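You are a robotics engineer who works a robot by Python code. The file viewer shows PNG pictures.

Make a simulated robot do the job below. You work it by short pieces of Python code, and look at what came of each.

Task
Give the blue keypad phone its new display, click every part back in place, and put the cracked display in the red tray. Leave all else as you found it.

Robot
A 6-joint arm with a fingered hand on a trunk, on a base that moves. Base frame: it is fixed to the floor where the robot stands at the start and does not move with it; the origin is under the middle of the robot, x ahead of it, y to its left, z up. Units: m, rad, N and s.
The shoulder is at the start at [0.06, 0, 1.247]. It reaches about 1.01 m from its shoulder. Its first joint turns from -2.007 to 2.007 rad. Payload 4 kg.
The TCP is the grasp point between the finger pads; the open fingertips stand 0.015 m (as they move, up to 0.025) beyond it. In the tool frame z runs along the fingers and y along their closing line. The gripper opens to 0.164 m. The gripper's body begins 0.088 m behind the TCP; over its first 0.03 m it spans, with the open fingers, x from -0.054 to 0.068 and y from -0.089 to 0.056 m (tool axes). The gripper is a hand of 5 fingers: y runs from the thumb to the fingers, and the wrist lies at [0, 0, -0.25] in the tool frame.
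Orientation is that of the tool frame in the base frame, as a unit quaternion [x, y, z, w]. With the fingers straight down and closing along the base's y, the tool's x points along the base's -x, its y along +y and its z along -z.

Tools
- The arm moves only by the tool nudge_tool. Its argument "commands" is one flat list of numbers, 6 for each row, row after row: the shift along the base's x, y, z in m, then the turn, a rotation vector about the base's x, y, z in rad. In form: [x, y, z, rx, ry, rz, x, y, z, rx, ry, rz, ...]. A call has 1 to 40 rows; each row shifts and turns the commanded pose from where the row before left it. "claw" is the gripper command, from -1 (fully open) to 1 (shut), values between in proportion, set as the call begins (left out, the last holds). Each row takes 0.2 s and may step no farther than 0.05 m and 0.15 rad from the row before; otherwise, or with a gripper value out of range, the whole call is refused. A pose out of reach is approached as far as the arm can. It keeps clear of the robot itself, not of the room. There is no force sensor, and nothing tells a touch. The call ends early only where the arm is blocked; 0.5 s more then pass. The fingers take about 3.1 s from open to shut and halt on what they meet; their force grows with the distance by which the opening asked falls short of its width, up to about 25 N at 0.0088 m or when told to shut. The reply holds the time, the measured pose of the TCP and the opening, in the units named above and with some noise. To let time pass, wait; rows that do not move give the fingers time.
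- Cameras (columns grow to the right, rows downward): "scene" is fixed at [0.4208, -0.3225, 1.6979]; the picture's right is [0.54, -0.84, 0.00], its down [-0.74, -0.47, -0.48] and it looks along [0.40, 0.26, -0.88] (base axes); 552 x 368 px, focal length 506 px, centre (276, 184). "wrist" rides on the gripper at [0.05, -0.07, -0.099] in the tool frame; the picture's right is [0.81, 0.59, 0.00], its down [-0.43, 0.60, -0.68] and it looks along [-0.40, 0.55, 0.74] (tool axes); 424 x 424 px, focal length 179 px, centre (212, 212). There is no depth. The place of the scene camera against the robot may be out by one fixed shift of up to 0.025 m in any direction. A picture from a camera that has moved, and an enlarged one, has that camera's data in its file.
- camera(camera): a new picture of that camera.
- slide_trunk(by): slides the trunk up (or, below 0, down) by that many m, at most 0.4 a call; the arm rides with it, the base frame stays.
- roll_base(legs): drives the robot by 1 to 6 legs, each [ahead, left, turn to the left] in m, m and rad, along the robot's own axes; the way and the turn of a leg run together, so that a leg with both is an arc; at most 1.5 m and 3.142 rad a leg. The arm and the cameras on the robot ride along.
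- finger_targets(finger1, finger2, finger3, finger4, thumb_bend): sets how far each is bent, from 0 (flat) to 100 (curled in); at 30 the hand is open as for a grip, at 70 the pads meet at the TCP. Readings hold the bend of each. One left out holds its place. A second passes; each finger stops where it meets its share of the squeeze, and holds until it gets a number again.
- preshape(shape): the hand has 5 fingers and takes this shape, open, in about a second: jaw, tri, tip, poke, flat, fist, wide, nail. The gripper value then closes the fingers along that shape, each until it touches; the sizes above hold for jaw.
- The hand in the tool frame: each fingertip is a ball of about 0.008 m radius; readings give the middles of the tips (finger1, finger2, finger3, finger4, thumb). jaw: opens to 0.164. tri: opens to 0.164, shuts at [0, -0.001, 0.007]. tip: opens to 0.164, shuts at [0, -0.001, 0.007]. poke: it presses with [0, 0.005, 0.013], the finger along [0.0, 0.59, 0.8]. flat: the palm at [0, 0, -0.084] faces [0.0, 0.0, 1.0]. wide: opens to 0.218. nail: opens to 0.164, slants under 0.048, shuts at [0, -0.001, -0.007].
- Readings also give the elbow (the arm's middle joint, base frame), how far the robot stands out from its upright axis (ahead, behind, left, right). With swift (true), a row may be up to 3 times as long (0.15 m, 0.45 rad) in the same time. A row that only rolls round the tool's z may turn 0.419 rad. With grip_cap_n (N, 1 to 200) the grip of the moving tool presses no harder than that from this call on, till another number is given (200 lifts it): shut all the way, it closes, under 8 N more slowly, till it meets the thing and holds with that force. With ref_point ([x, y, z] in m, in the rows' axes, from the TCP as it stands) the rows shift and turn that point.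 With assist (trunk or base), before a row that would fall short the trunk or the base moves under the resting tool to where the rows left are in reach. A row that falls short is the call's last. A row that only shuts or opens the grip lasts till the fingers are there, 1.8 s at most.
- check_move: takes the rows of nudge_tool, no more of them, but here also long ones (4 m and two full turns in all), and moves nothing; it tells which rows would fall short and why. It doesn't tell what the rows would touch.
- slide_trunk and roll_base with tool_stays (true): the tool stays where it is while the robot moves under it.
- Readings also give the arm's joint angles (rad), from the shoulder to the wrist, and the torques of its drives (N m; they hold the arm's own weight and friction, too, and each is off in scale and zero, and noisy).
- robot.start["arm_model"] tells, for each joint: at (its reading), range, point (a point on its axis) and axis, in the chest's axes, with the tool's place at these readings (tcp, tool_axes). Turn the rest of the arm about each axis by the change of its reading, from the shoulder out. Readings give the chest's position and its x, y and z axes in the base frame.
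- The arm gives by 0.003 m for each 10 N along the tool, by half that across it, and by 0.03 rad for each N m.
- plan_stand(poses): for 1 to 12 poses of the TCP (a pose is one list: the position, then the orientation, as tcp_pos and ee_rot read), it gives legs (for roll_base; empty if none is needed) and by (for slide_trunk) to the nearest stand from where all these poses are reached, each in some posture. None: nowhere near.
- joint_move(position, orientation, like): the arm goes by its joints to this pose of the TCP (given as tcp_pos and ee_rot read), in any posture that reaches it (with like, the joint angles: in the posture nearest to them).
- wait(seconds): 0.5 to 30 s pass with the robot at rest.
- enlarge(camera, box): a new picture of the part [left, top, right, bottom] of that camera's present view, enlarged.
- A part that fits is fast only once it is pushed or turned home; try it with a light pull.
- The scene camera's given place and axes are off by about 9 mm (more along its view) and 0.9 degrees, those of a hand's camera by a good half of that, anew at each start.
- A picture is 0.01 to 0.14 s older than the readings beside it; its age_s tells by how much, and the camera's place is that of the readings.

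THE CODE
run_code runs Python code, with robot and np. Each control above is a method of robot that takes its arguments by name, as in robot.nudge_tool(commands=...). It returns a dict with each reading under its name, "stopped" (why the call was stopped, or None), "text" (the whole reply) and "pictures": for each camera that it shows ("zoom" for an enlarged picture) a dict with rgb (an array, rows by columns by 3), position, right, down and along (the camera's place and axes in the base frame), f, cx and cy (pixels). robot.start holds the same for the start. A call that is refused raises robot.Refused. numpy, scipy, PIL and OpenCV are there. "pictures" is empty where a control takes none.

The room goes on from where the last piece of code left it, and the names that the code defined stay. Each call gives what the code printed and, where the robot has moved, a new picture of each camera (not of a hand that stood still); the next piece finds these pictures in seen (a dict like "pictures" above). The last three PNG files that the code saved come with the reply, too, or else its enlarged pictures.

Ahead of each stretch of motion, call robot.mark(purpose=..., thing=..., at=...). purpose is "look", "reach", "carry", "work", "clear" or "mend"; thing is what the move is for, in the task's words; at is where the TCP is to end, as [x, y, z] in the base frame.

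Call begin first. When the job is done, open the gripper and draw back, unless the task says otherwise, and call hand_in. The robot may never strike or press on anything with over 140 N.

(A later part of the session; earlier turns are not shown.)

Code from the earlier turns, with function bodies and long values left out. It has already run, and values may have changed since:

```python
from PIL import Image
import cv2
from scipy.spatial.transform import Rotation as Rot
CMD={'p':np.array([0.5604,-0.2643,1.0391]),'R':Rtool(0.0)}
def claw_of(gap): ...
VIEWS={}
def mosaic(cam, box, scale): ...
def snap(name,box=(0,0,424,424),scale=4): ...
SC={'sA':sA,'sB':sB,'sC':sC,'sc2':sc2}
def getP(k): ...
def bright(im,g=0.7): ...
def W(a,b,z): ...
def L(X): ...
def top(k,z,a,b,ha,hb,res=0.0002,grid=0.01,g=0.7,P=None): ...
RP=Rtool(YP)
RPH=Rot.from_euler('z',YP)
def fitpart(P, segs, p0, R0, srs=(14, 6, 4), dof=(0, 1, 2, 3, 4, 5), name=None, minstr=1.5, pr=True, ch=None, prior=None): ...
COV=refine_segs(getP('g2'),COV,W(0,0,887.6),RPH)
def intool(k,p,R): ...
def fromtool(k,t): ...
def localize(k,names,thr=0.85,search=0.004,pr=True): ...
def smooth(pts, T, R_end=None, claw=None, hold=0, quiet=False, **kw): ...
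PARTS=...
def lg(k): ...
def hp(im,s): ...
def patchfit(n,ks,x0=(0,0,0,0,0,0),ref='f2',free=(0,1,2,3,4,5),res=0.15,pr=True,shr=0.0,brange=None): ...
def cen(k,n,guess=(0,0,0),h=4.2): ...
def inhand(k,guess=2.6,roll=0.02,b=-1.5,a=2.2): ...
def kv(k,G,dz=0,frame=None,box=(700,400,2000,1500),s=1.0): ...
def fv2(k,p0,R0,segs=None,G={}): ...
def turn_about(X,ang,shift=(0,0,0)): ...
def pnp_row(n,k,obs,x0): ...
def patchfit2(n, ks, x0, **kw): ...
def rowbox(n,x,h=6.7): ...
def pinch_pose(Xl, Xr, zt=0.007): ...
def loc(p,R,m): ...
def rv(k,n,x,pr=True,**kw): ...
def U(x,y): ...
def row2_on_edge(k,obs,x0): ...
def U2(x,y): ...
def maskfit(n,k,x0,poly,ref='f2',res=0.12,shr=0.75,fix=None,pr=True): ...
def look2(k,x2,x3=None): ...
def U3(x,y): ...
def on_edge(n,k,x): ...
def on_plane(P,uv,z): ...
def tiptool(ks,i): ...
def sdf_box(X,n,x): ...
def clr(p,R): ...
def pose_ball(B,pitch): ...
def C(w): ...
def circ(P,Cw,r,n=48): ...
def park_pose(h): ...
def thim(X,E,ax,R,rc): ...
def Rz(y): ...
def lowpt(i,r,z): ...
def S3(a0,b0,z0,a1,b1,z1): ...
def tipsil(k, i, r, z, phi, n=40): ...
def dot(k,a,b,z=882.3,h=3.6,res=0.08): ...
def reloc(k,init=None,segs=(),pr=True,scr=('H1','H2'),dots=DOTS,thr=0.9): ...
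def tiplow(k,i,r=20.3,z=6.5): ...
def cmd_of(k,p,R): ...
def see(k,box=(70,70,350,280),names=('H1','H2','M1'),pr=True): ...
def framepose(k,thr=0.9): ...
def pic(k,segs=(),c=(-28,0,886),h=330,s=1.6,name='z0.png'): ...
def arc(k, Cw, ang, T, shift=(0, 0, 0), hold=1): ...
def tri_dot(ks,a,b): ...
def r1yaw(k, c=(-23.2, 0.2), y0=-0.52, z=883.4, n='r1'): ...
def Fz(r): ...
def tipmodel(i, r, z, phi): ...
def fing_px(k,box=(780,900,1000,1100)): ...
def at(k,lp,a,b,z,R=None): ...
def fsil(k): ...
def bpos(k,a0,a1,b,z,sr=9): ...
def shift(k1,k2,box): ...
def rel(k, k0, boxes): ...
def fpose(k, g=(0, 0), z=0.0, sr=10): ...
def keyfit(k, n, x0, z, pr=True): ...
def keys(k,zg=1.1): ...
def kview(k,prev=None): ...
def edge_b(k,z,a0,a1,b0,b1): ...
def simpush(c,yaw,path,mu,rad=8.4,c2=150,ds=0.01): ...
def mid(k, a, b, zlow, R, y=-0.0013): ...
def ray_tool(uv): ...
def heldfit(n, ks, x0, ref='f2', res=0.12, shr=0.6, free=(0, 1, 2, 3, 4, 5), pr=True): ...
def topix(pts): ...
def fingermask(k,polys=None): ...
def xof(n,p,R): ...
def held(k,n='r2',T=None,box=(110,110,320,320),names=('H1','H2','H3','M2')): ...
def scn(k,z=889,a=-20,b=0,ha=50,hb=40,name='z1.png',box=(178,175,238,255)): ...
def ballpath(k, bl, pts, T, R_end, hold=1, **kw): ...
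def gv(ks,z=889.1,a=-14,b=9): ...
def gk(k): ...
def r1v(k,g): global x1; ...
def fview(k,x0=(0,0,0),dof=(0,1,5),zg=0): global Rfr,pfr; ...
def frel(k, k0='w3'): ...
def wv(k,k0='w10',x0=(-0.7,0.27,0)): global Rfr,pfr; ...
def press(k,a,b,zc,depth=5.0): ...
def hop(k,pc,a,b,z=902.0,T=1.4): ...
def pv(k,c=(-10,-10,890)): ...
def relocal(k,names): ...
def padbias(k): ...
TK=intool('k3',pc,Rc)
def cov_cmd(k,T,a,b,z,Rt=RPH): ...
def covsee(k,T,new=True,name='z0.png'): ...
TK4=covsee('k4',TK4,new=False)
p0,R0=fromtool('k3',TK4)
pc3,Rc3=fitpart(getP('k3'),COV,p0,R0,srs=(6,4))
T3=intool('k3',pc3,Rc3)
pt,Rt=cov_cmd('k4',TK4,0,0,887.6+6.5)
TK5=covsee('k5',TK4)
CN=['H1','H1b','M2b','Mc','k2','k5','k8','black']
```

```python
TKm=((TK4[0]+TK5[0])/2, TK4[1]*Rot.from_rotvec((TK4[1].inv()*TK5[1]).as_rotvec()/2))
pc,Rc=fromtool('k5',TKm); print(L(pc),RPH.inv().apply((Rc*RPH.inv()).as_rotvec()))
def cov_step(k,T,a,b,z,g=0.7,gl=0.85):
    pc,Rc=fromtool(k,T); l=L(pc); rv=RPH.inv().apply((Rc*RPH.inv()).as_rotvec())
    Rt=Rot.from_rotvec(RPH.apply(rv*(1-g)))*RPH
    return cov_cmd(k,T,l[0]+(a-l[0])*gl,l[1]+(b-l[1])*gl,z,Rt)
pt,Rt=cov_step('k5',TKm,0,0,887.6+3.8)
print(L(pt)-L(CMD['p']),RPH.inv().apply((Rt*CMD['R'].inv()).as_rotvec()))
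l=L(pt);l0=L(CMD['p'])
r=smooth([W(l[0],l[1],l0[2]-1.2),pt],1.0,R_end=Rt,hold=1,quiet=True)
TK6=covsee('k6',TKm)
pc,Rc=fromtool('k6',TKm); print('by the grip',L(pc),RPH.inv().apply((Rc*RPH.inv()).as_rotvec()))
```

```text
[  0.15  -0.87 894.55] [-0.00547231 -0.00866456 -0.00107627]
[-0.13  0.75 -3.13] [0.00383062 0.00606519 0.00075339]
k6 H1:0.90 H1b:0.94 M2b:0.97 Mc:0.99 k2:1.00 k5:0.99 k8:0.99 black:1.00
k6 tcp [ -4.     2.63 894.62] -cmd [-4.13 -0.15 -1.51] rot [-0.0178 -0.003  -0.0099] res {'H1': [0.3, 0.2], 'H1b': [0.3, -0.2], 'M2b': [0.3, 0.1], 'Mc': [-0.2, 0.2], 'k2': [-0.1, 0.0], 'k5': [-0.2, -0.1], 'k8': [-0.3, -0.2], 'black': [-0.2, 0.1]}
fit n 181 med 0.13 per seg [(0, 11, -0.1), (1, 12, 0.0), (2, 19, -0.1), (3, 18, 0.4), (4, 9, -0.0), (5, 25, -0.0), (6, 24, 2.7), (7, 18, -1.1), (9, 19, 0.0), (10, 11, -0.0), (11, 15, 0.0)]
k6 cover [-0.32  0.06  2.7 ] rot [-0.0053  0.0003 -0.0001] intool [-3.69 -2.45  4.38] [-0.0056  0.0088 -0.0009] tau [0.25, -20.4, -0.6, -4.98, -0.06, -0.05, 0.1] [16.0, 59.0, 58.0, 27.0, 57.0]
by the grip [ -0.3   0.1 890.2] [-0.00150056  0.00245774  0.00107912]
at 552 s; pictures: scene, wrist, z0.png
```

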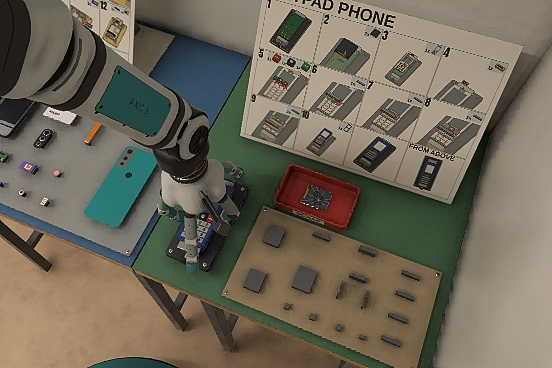

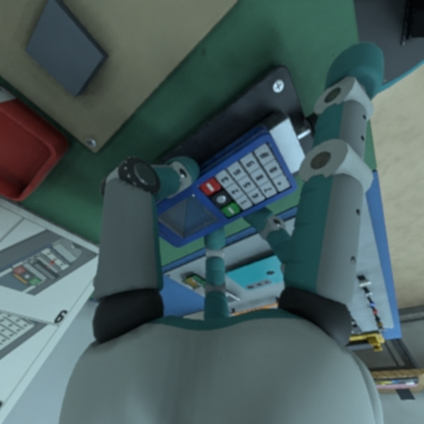

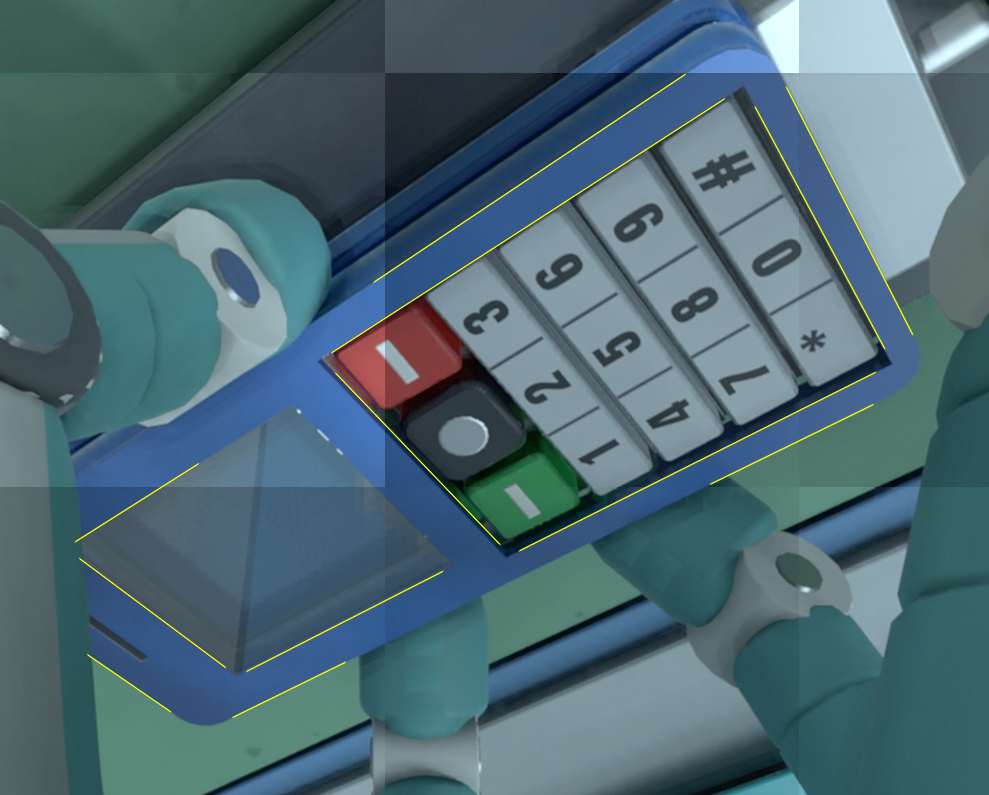

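```python
robot.mark(purpose='work',thing='front cover',at=[float(x) for x in W(-3.7,2.5,891.5)])
l0=L(CMD['p'])
r=smooth([W(l0[0]+0.2,l0[1],l0[2]-4.0)],1.0,hold=1,quiet=True)
TK7=covsee('k7',TKm)
pc,Rc=fromtool('k7',TKm); print('by the grip',L(pc),RPH.inv().apply((Rc*RPH.inv()).as_rotvec()))
```

```text
k7 H1:0.93 H1b:0.97 M2b:0.97 Mc:0.99 k2:1.00 k5:1.00 k8:0.99 black:1.00
k7 tcp [ -3.54   2.45 892.58] -cmd [-3.84 -0.28  0.45] rot [-0.0178 -0.0032 -0.0103] res {'H1': [0.2, 0.2], 'H1b': [0.2, -0.2], 'M2b': [0.4, 0.3], 'Mc': [-0.3, -0.1], 'k2': [-0.1, 0.0], 'k5': [-0.1, -0.1], 'k8': [-0.2, -0.2], 'black': [-0.2, 0.1]}
fit n 182 med 0.32 per seg [(0, 11, -0.1), (1, 12, 0.3), (2, 19, 0.1), (4, 9, -0.2), (5, 25, -2.5), (6, 25, 0.1), (7, 18, 0.9), (8, 18, -0.6), (9, 19, 0.2), (10, 11, -0.5), (11, 15, 0.7)]
k7 cover [0.72 0.15 0.61] rot [-0.0018  0.0048  0.0066] intool [-4.27 -2.18  4.42] [-0.0021  0.0135  0.0062] tau [0.22, -19.53, -0.46, -5.25, -0.25, -0.01, 0.14] [16.0, 59.0, 59.0, 27.0, 57.0]
by the grip [  0.17  -0.08 888.16] [-0.0015452   0.00217647  0.00071998]
at 553 s; pictures: scene, wrist, z0.png
```

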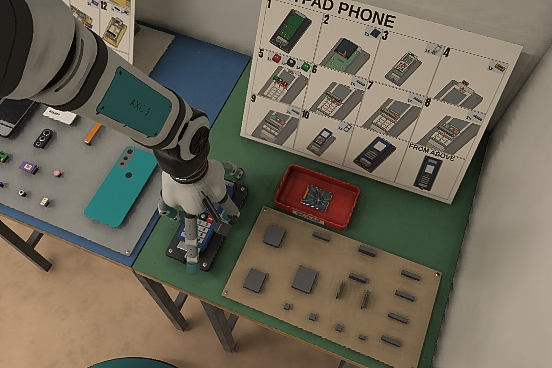

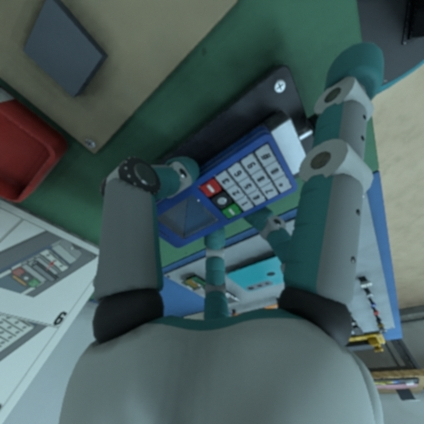

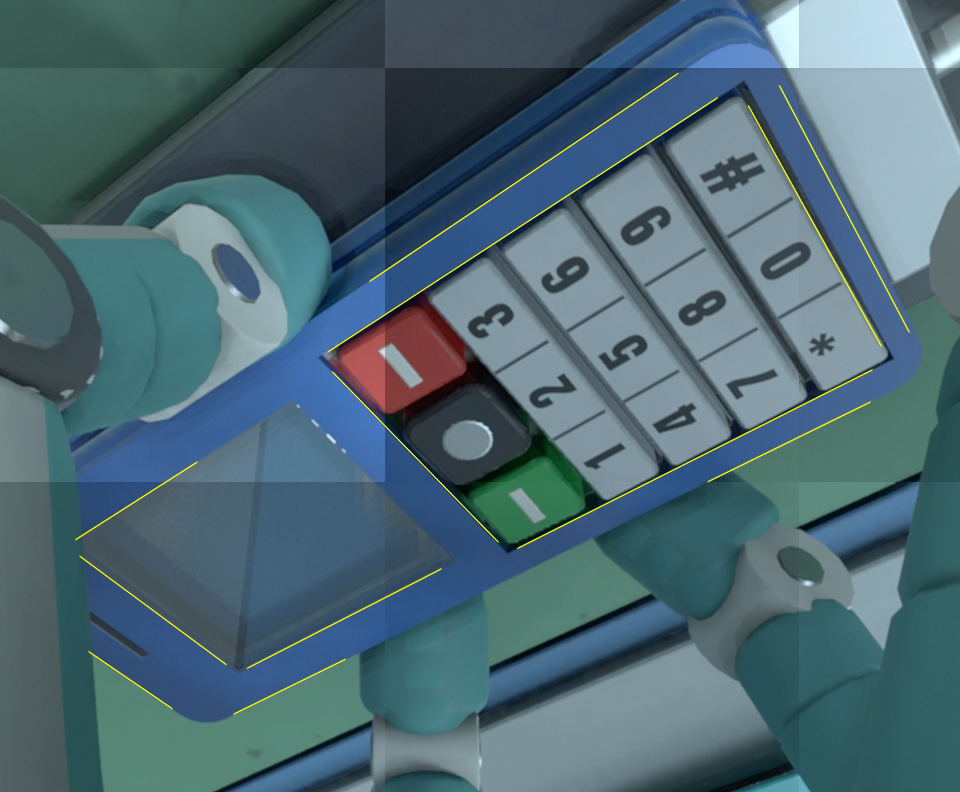

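```python
COV2=[COV[i] for i in (0,1,2,3,4,9,10,11)]
def covsee2(k,T,new=True,name='z0.png',p0R0=None):
    if new:
        snap(k,(70,70,350,280),6); localize(k,CN,thr=0.62,pr=True)
    p0,R0=p0R0 or fromtool(k,T)
    pc,Rc=fitpart(getP(k),COV2,p0,R0,srs=(7,4,3),name=name)
    Tn=intool(k,pc,Rc); r=VIEWS[k]['read']
    print(k,'cover',np.round(L(pc)-np.array([0,0,887.6]),2),'rot',np.round(RPH.inv().apply((Rc*RPH.inv()).as_rotvec()),4),'intool',np.round(Tn[0]*1e3,2),'tau',r['joint torques'],r['bend'])
    return Tn
for k in ['k4','k5','k6','k7']: covsee2(k,TKm,new=False,name=None)
for k in ['g1','g2']: covsee2(k,TKm,new=False,name=None,p0R0=(W(0,0,887.6),RPH))
l0=L(CMD['p'])
r=smooth([W(l0[0],l0[1],l0[2]-3.5)],1.0,hold=1,quiet=True)
TK8=covsee2('k8',TKm,p0R0=None)
```

```text
fit n 114 med 0.08 per seg [(0, 11, -0.1), (1, 12, -0.0), (2, 19, -0.0), (3, 18, -0.1), (4, 9, -0.0), (5, 19, 0.0), (6, 11, 0.0), (7, 15, -0.0)]
k4 cover [-0.13 -0.1  13.41] rot [0.0051 0.0141 0.0016] intool [-3.71 -2.45  4.39] tau [0.6, -20.52, -0.96, -5.23, -0.1, -0.06, 0.08] [16.0, 59.0, 58.0, 27.0, 57.0]
fit n 109 med 0.11 per seg [(0, 11, -0.1), (1, 12, -0.0), (2, 19, -0.0), (3, 13, 0.0), (4, 9, 0.1), (5, 19, 0.0), (6, 11, 0.1), (7, 15, -0.1)]
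k5 cover [-0.31 -1.17  7.42] rot [-0.0133 -0.0114 -0.0034] intool [-3.26 -2.72  4.  ] tau [0.18, -19.96, -0.51, -5.45, -0.24, 0.11, 0.15] [16.0, 59.0, 58.0, 27.0, 57.0]
fit n 114 med 0.05 per seg [(0, 11, -0.0), (1, 12, -0.0), (2, 19, -0.0), (3, 18, 0.0), (4, 9, 0.0), (5, 19, 0.0), (6, 11, 0.0), (7, 15, -0.0)]
k6 cover [-0.36  0.05  2.7 ] rot [-0.0049 -0.0004 -0.0005] intool [-3.65 -2.46  4.38] tau [0.25, -20.4, -0.6, -4.98, -0.06, -0.05, 0.1] [16.0, 59.0, 58.0, 27.0, 57.0]
fit n 110 med 0.1 per seg [(0, 11, 0.1), (1, 12, -0.0), (2, 19, -0.1), (3, 14, -0.1), (4, 9, 0.1), (5, 19, -0.0), (6, 11, 0.1), (7, 15, -0.2)]
k7 cover [-0.37 -0.26  1.24] rot [-0.0077 -0.0025  0.001 ] intool [-3.18 -2.61  3.8 ] tau [0.22, -19.53, -0.46, -5.25, -0.25, -0.01, 0.14] [16.0, 59.0, 59.0, 27.0, 57.0]
fit n 113 med 0.09 per seg [(0, 11, -0.0), (1, 12, -0.0), (2, 19, -0.0), (3, 18, -0.0), (4, 9, 0.1), (5, 18, -0.0), (6, 11, 0.1), (7, 15, -0.1)]
g1 cover [-0.03  0.01 -0.03] rot [ 0.0014 -0.0019 -0.0006] intool [-0.63 -3.21  5.6 ] tau [0.11, -19.3, -0.51, -5.35, -0.04, 0.09, 0.11] [15.0, 63.0, 64.0, 13.0, 51.0]
fit n 114 med 0.07 per seg [(0, 11, 0.1), (1, 12, -0.0), (2, 19, -0.0), (3, 18, 0.0), (4, 9, 0.1), (5, 19, 0.0), (6, 11, 0.1), (7, 15, -0.1)]
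g2 cover [-0.    0.02 -0.03] rot [ 0.0007 -0.0006 -0.0005] intool [-0.38 -3.18  5.65] tau [-0.52, -20.41, -0.5, -5.21, -0.02, -0.01, 0.16] [8.0, 59.0, 60.0, 12.0, 56.0]
k8 H1:0.94 H1b:0.97 M2b:0.98 Mc:0.99 k2:1.00 k5:1.00 k8:0.99 black:1.00
k8 tcp [ -3.22   2.75 890.56] -cmd [-3.59  0.07  1.93] rot [-0.0179 -0.0034 -0.0114] res {'H1': [0.1, 0.1], 'H1b': [0.1, -0.3], 'M2b': [0.5, 0.3], 'Mc': [-0.3, -0.2], 'k2': [-0.1, 0.1], 'k5': [-0.1, -0.1], 'k8': [-0.2, -0.1], 'black': [-0.1, 0.2]}
fit n 99 med 0.08 per seg [(0, 11, 0.1), (1, 12, 0.0), (2, 19, -0.0), (3, 3, 0.0), (4, 9, 0.0), (5, 19, -0.0), (6, 11, 0.1), (7, 15, -0.1)]
k8 cover [-0.    0.02 -0.06] rot [-0.0009  0.      0.0017] intool [-3.24 -2.63  3.08] tau [0.03, -17.43, -0.63, -4.27, -0.23, -0.36, 0.2] [16.0, 59.0, 59.0, 27.0, 57.0]
at 555 s; pictures: scene, wrist, z0.png
```

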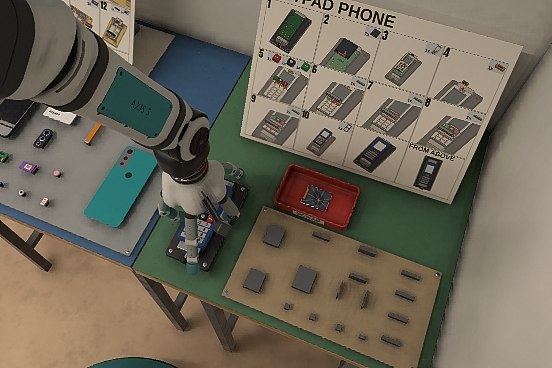

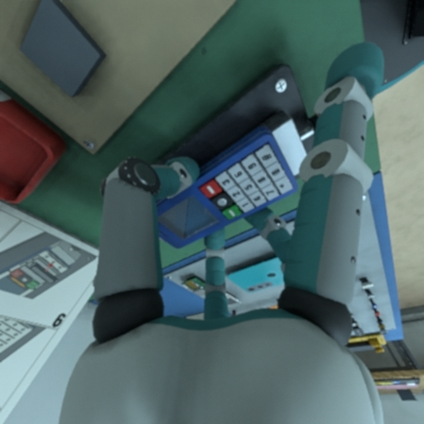

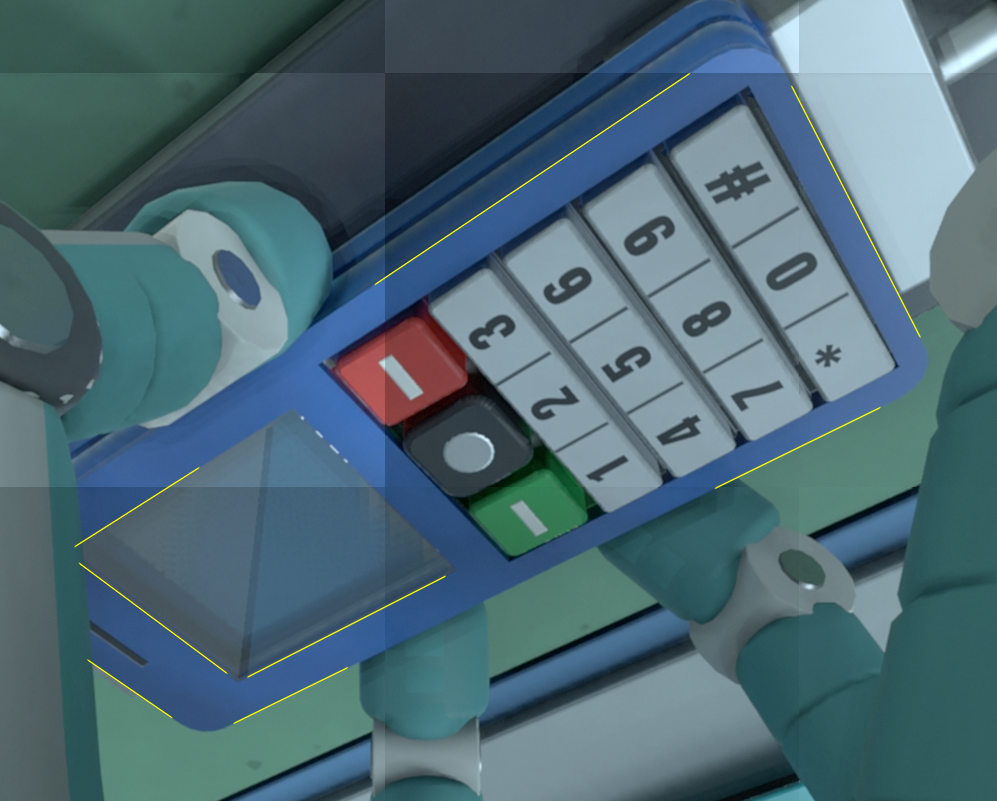

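```python
ims=[]
for k,z,a,b in [('p11',883,24,0),('k8',883,24,0),('g2',883,24,0)]:
    ims.append(top(k,z,a,b,30,26,res=0.00015,grid=0))
Image.fromarray(np.concatenate(ims,1)).save('z0.png')
ims=[]
for k in ['n1','n2','v1','v0']:
    try:
        im=bright(VIEWS[k]['rgb']); s=520/im.shape[0]; ims.append(cv2.resize(im,None,fx=s,fy=s,interpolation=cv2.INTER_AREA)[:520])
    except Exception as e: print(k,e)
Image.fromarray(np.concatenate(ims[:2],1)).save('z1.png')
```

```text
at 555 s; pictures: z0.png, z1.png
```

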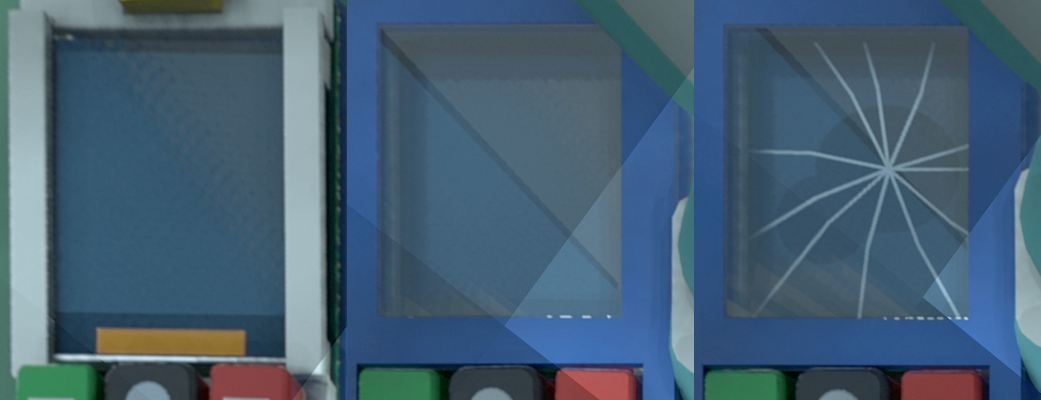

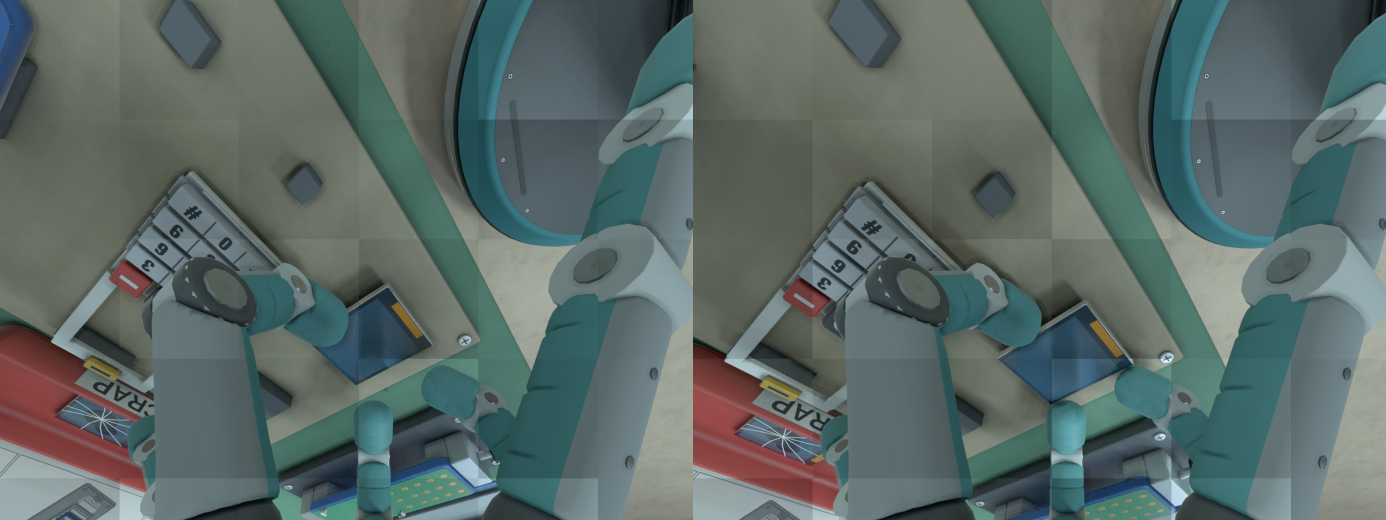

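```python
l0=L(CMD['p']); print(l0)
r=smooth([W(l0[0],l0[1],l0[2]-2.6)],0.8,hold=1,quiet=True); print(r['joint torques'],r['tcp_pos'])
r=smooth([W(l0[0],l0[1],893.0)],1.2,hold=1,quiet=True)
TK9=covsee2('k9',TKm,p0R0=(W(0,0,887.6),RPH))
```

```text
[  0.29   2.01 888.63]
[0.66, -16.88, -0.5, -4.46, -0.06, -0.36, 0.1] [0.6755, 0.0006, 0.8882]
k9 H1:0.93 H1b:0.96 M2b:0.98 Mc:0.99 k2:1.00 k5:1.00 k8:0.99 black:1.00
k9 tcp [ -3.48   2.21 890.46] -cmd [-3.74 -0.5  -2.54] rot [-0.0163 -0.003  -0.0088] res {'H1': [0.1, 0.2], 'H1b': [0.1, -0.2], 'M2b': [0.4, 0.3], 'Mc': [-0.4, -0.0], 'k2': [0.0, 0.0], 'k5': [-0.0, -0.1], 'k8': [-0.2, -0.2], 'black': [-0.0, 0.1]}
fit n 109 med 0.09 per seg [(0, 11, -0.0), (1, 12, -0.0), (2, 19, -0.0), (3, 15, -0.0), (4, 8, 0.1), (5, 19, -0.1), (6, 10, 0.1), (7, 15, -0.1)]
k9 cover [-0.38 -0.2   0.32] rot [-0.0037 -0.0009  0.0001] intool [-3.11 -2.34  2.58] tau [-0.17, -22.78, -0.34, -6.24, 0.04, -0.11, 0.11] [16.0, 59.0, 59.0, 27.0, 57.0]
at 558 s; pictures: scene, wrist, z0.png
```

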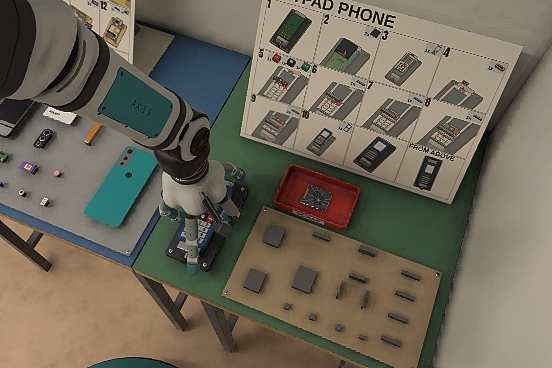

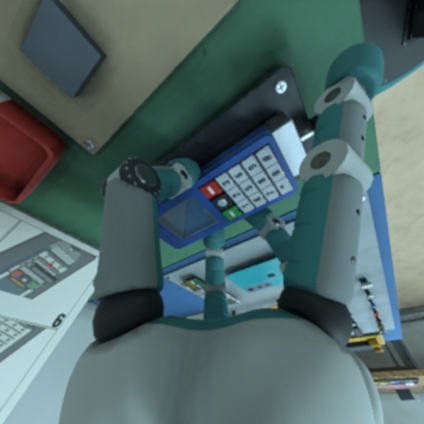

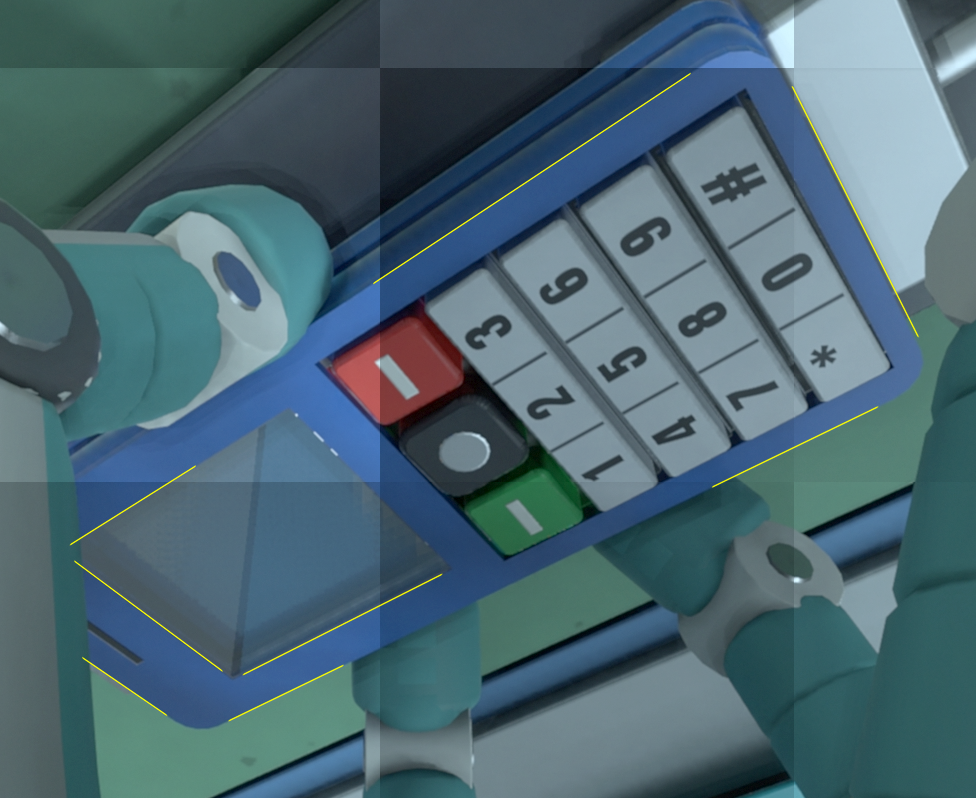

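```python
l0=L(CMD['p'])
robot.mark(purpose='clear',thing='front cover',at=[float(x) for x in W(-60,0,1000)])
r=smooth([W(l0[0],l0[1],l0[2]-1.5)],0.8,claw=claw_of(0.078),hold=3,quiet=False)
TK10=covsee2('k10',TKm,p0R0=(W(0,0,887.6),RPH))
pc,Rc=fitpart(getP('k10'),[COV[i] for i in (0,1,2,4,9,10,11)],W(0,0,887.6),RPH,srs=(6,4,3),dof=(0,1,2,5)); print(L(pc),RPH.inv().apply((Rc*RPH.inv()).as_rotvec()))
pc,Rc=fitpart(getP('k9'),[COV[i] for i in (0,1,2,4,9,10,11)],W(0,0,887.6),RPH,srs=(6,4,3),dof=(0,1,2,5)); print(L(pc),RPH.inv().apply((Rc*RPH.inv()).as_rotvec()))
pc,Rc=fitpart(getP('k7'),[COV[i] for i in (0,1,2,4,9,10,11)],W(0,0,888.6),RPH,srs=(6,4,3),dof=(0,1,2,5)); print(L(pc),RPH.inv().apply((Rc*RPH.inv()).as_rotvec()))
pc,Rc=fitpart(getP('g2'),[COV[i] for i in (0,1,2,4,9,10,11)],W(0,0,887.6),RPH,srs=(6,4,3),dof=(0,1,2,5)); print(L(pc),RPH.inv().apply((Rc*RPH.inv()).as_rotvec()))
```

```text
t 560.2 tcp [0.6749, 0.0009, 0.8906] rot [-0.088, 0.996, -0.009, 0.003] gap 0.0767 stopped None
 tips [[0.1106, -0.0365, -0.009], [0.0269, 0.0375, 0.0072], [-0.028, 0.0379, 0.0073], [-0.1117, -0.0367, -0.009], [-0.0003, -0.0469, 0.0075]] bend [0.0, 51.0, 51.0, 0.0, 51.0]
 q [-0.009, 0.684, 0.0, 2.037, -0.038, 0.412, -1.702] tau [0.16, -20.23, -0.52, -5.1, -0.18, 0.01, 0.15] chest [0.1596, 0.0007, 1.2464] base [0.1594, 0.001, 0.001]
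 cmd [0.6785 0.0011 0.8915] err mm [-3.6 -0.2 -0.9] rot err [-0.0023  0.0021 -0.0011]
k10 H1:0.94 H1b:0.96 M2b:0.97 Mc:0.99 k2:1.00 k5:1.00 k8:0.99 black:0.99
k10 tcp [ -3.16   2.73 891.46] -cmd [-3.53  0.07 -0.04] rot [-0.018  -0.0036 -0.0104] res {'H1': [0.3, 0.2], 'H1b': [0.3, -0.1], 'M2b': [0.6, 0.3], 'Mc': [-0.6, 0.0], 'k2': [-0.1, 0.0], 'k5': [-0.1, -0.2], 'k8': [-0.3, -0.2], 'black': [-0.2, 0.1]}
fit n 109 med 0.09 per seg [(0, 10, -0.0), (1, 12, 0.0), (2, 18, -0.0), (3, 15, -0.0), (4, 9, 0.2), (5, 19, -0.1), (6, 11, 0.1), (7, 15, -0.2)]
k10 cover [-0.37 -0.18  0.29] rot [-0.0043 -0.0011  0.0008] intool [-2.81 -2.82  3.64] tau [0.16, -20.23, -0.52, -5.1, -0.18, 0.01, 0.15] [0.0, 51.0, 51.0, 0.0, 51.0]
fit n 96 med 0.06 per seg [(0, 11, -0.1), (1, 12, 0.0), (2, 19, 0.0), (3, 9, 0.1), (4, 19, -0.0), (5, 11, 0.1), (6, 15, -0.0)]
[  0.01   0.03 887.55] [0.       0.       0.001791]
fit n 95 med 0.07 per seg [(0, 11, -0.0), (1, 12, -0.0), (2, 19, -0.0), (3, 9, 0.0), (4, 19, -0.0), (5, 10, 0.1), (6, 15, -0.0)]
[ -0.04  -0.02 887.63] [0.         0.         0.00088341]
fit n 96 med 0.06 per seg [(0, 11, -0.0), (1, 12, -0.0), (2, 19, -0.0), (3, 9, -0.1), (4, 19, 0.0), (5, 11, -0.0), (6, 15, 0.0)]
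[  0.34   0.11 888.24] [0.         0.         0.00303522]
fit n 96 med 0.06 per seg [(0, 11, 0.1), (1, 12, 0.0), (2, 19, -0.0), (3, 9, 0.0), (4, 19, 0.0), (5, 11, 0.0), (6, 15, -0.0)]
[ -0.01  -0.01 887.61] [ 0.          0.         -0.00008567]
at 560 s; pictures: scene, wrist, z0.png
```

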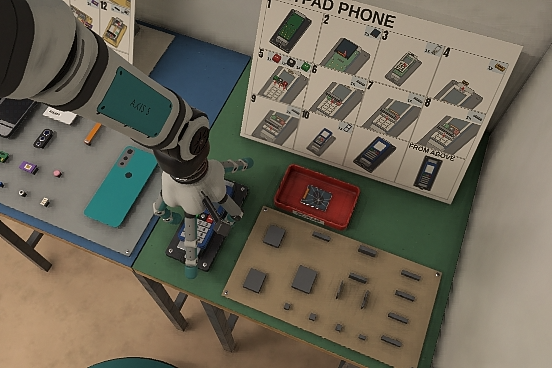

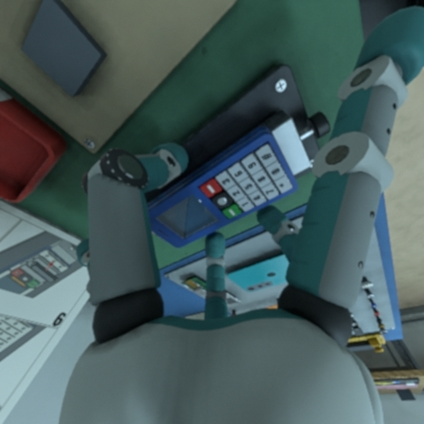

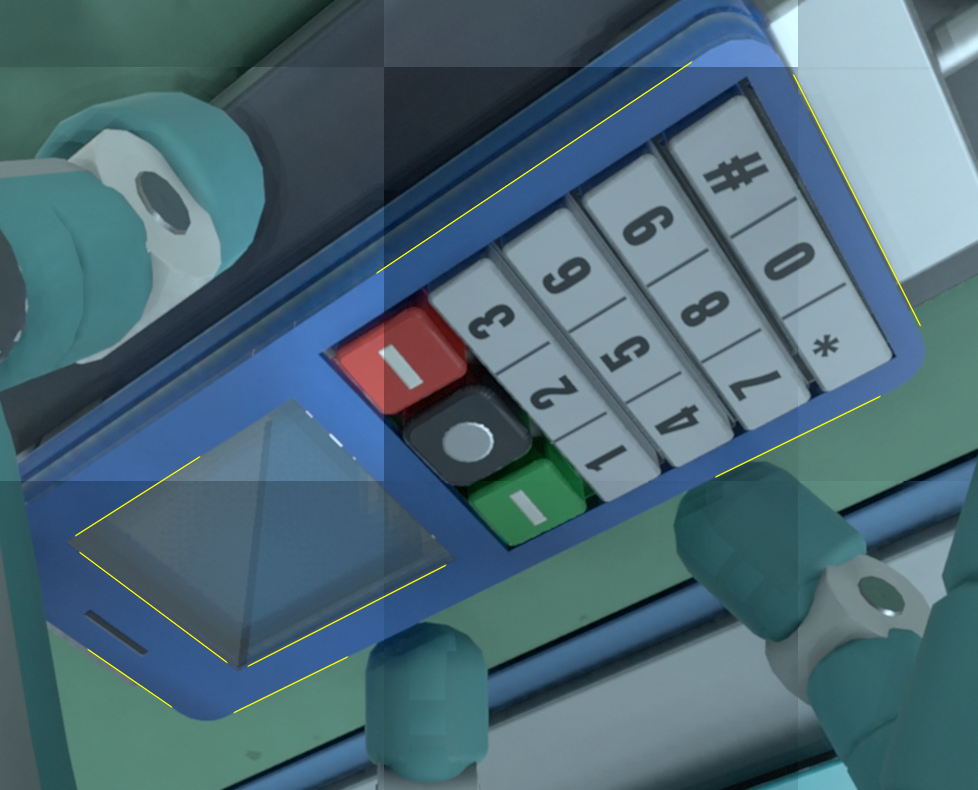

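```python
for n in ['red','black','green','r1','r2','r3','r4']:
    patchfit(n,'k10',free=(0,1,5),shr=0.6)
A=top('k10',887.6,0,0,72,34,res=0.00015,grid=0); B=top('g2',887.6,0,0,72,34,res=0.00015,grid=0)
Image.fromarray(np.concatenate([A,B],1)).save('z0.png')
print(robot.check_move(commands=[0,0,0.07,0,0,0,-0.15,0.01,0.07,0,0,0])['text'])
```

```text
red ['k10'] [ 0.    0.05  0.    0.    0.   -2.58] rms 0.44
black ['k10'] [ 0.03  0.05  0.    0.    0.   -1.57] rms 0.09
green ['k10'] [-0.02 -0.02  0.    0.    0.   -2.  ] rms 0.13
r1 ['k10'] [-0.    0.02  0.    0.    0.    1.91] rms 0.15
r2 ['k10'] [-0.    0.03  0.    0.    0.    2.32] rms 0.07
r3 ['k10'] [-0.01  0.03  0.    0.    0.    2.24] rms 0.07
r4 ['k10'] [-0.02  0.03  0.    0.    0.    2.  ] rms 0.09
every row is in reach
fingertips at the last pose, as now bent (base frame): [[0.422, -0.044, 1.04], [0.492, 0.043, 1.023], [0.546, 0.053, 1.023], [0.641, -0.005, 1.041], [0.533, -0.036, 1.024]]
at 560 s; pictures: scene, wrist, z0.png
```

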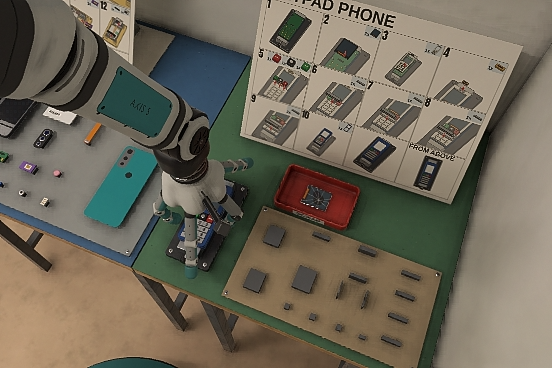

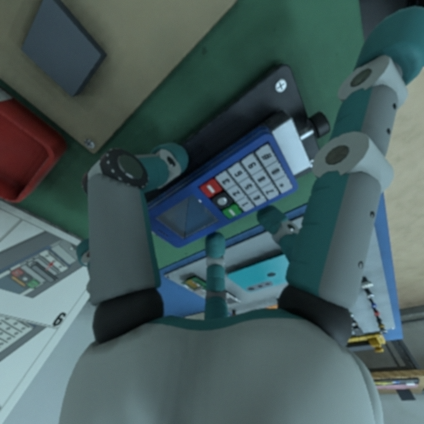

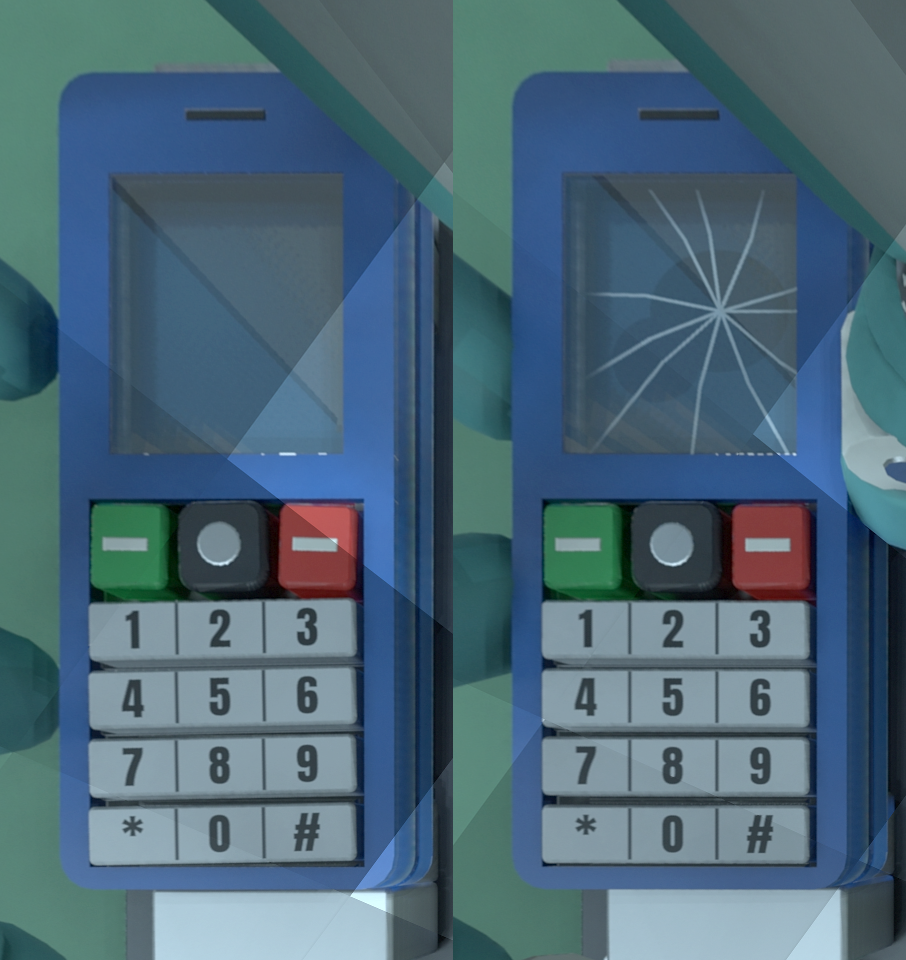

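```python
p=CMD['p']; pe=p+np.array([-0.16,0.02,0.15])
robot.mark(purpose='clear',thing='blue keypad phone',at=[float(x) for x in pe])
r=smooth([p+np.array([0,0,0.04]),p+np.array([-0.04,0.005,0.10]),pe],3.0,R_end=RP,claw=-1,hold=1,grip_cap_n=200)
s1=robot.camera(camera='scene')['pictures']['scene']['rgb']; s0=robot.start['pictures']['scene']['rgb']
up=lambda im: cv2.resize(im,None,fx=2,fy=2,interpolation=cv2.INTER_CUBIC)
Image.fromarray(np.concatenate([up(s0),up(s1)],0)).save('z0.png')
Pz=mosaic('scene',(150,150,380,290),5); Image.fromarray(bright(Pz['rgb'])).save('z1.png')
```

```text
t 563.7 tcp [0.5141, 0.0208, 1.0414] rot [-0.093, 0.996, -0.002, 0.002] gap 0.1632 stopped None
 tips [[0.1106, -0.0365, -0.009], [0.0534, 0.0728, 0.0062], [-0.0532, 0.0729, 0.0072], [-0.112, -0.0355, -0.0105], [0.0002, -0.0896, 0.0074]] bend [0.0, 30.0, 30.0, 0.0, 30.0]
 q [-0.07, -0.019, 0.0, 2.55, -0.005, 0.606, -1.681] tau [0.63, -8.54, -0.38, -7.05, -0.1, 0.1, 0.09] chest [0.1589, 0.002, 1.247] base [0.1594, 0.001, 0.001]
 cmd [0.5185 0.0211 1.0415] err mm [-4.4 -0.3 -0.1] rot err [-0.0036 -0.0044 -0.0005]
at 564 s; pictures: scene, wrist, z0.png, z1.png
```

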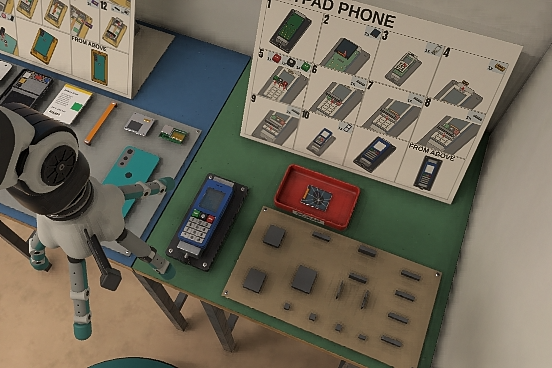

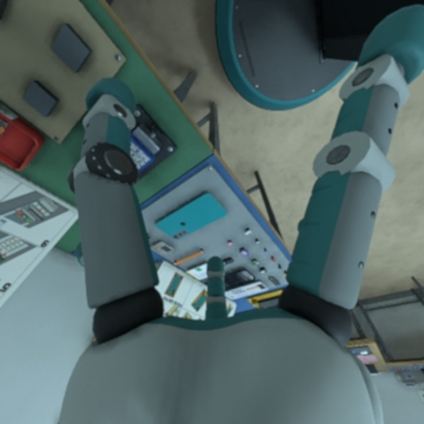

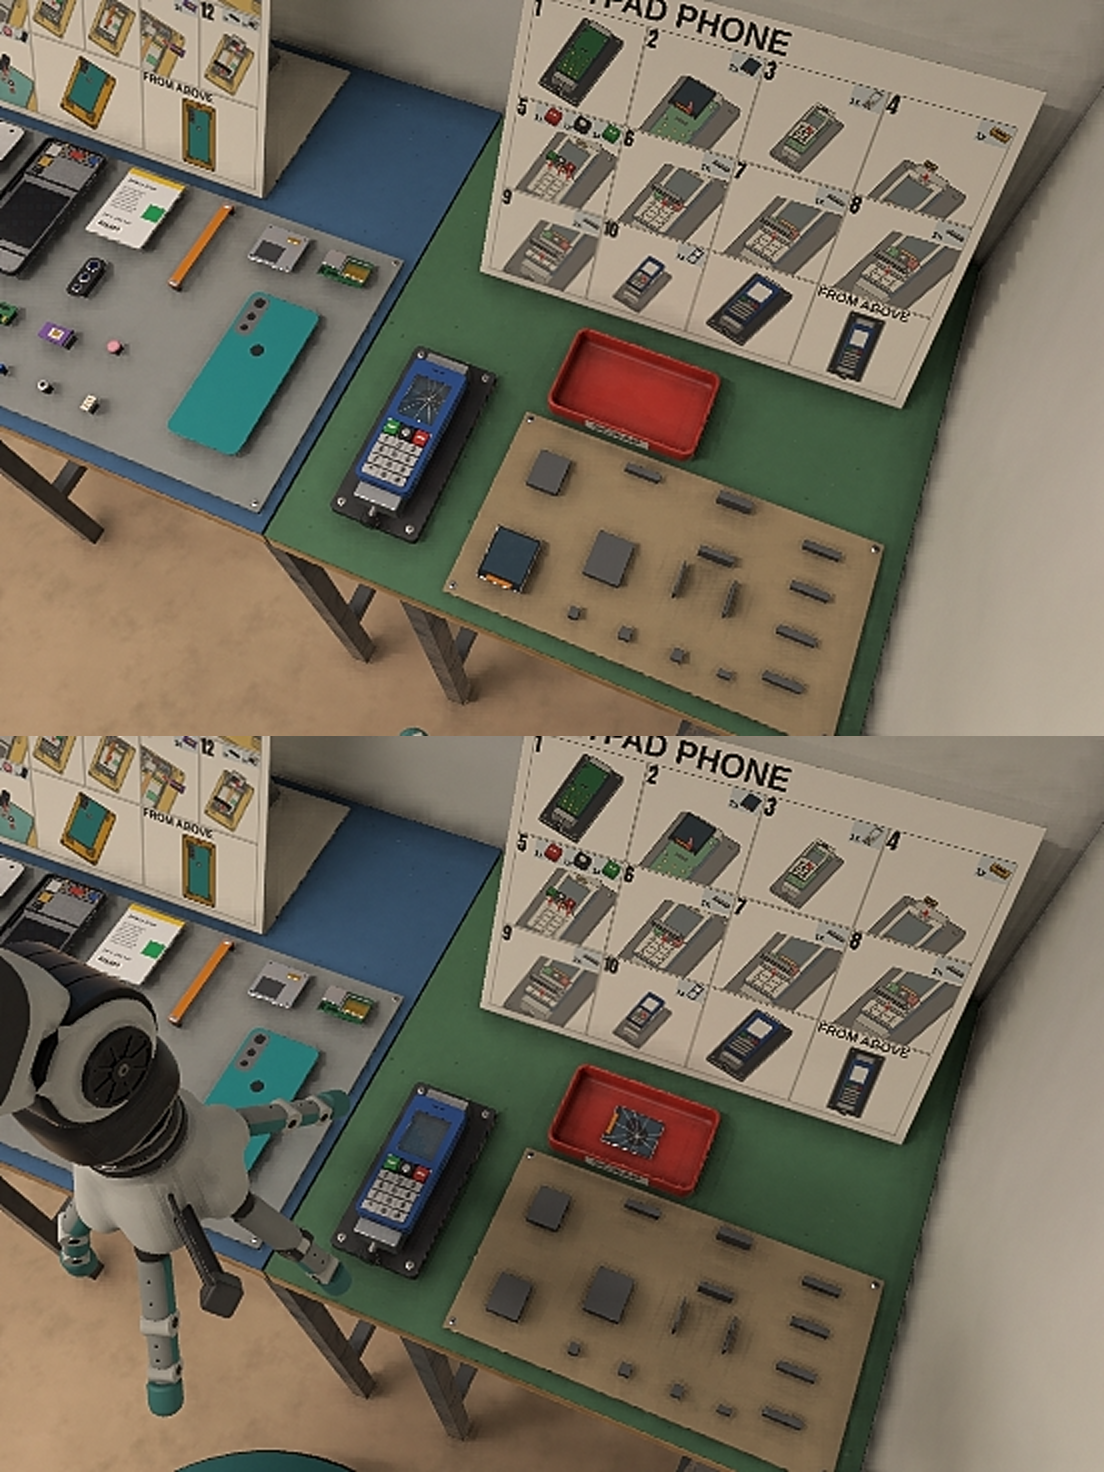

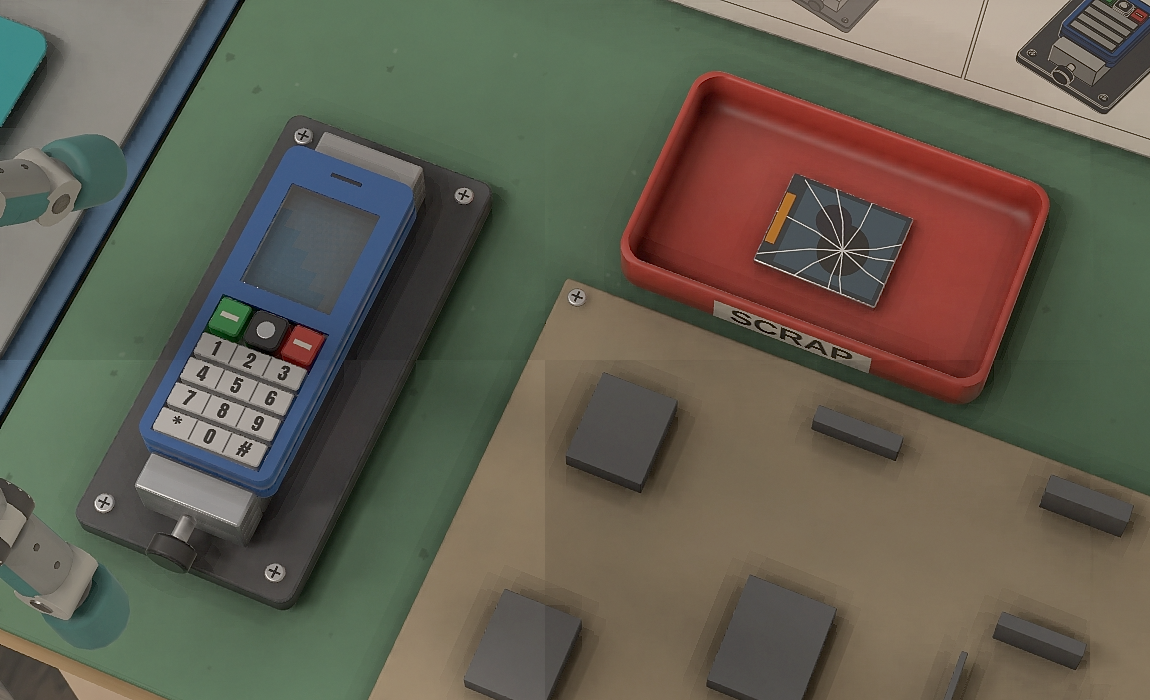

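```python
print(list(SC.keys())[:8])
SC['fin']=mosaic('scene',(165,160,265,280),6)
segs=[COV[i] for i in (0,1,2,3,4,9,10,11)]
pc,Rc=fitpart(getP('fin'),segs,W(0,0,887.6),RPH,srs=(6,4,3),dof=(0,1,5),name='z0.png'); print('now',L(pc),RPH.inv().apply((Rc*RPH.inv()).as_rotvec()))
k0=list(SC.keys())[0]
try:
    pc,Rc=fitpart(getP(k0),segs,W(0,0,887.6),RPH,srs=(6,4,3),dof=(0,1,5),name='z1.png'); print(k0,L(pc),RPH.inv().apply((Rc*RPH.inv()).as_rotvec()))
except Exception as e: print(e)
```

```text
['sA', 'sB', 'sC', 'sc2', 'sg1', 'sc3', 'st', 'post2']
fit n 114 med 0.31 per seg [(0, 11, 0.7), (1, 12, 0.1), (2, 19, -0.4), (3, 18, 0.9), (4, 9, -0.1), (5, 19, 0.2), (6, 11, -0.2), (7, 15, -0.5)]
now [  0.03  -0.   887.6 ] [0.         0.         0.00586164]
fit n 112 med 0.19 per seg [(0, 11, 0.3), (1, 12, 0.1), (2, 19, -0.2), (3, 18, 0.3), (4, 9, -0.0), (5, 17, 0.1), (6, 11, -0.1), (7, 15, -0.3)]
sA [  0.01   0.08 887.6 ] [0.         0.         0.00250916]
at 564 s; pictures: z0.png, z1.png
```

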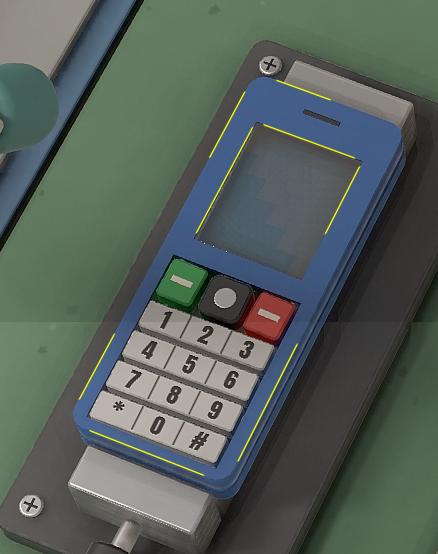

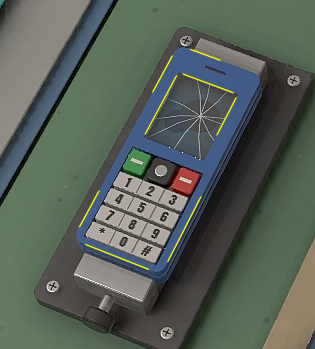

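Request:
hand_in()

```text
Handed in.
```

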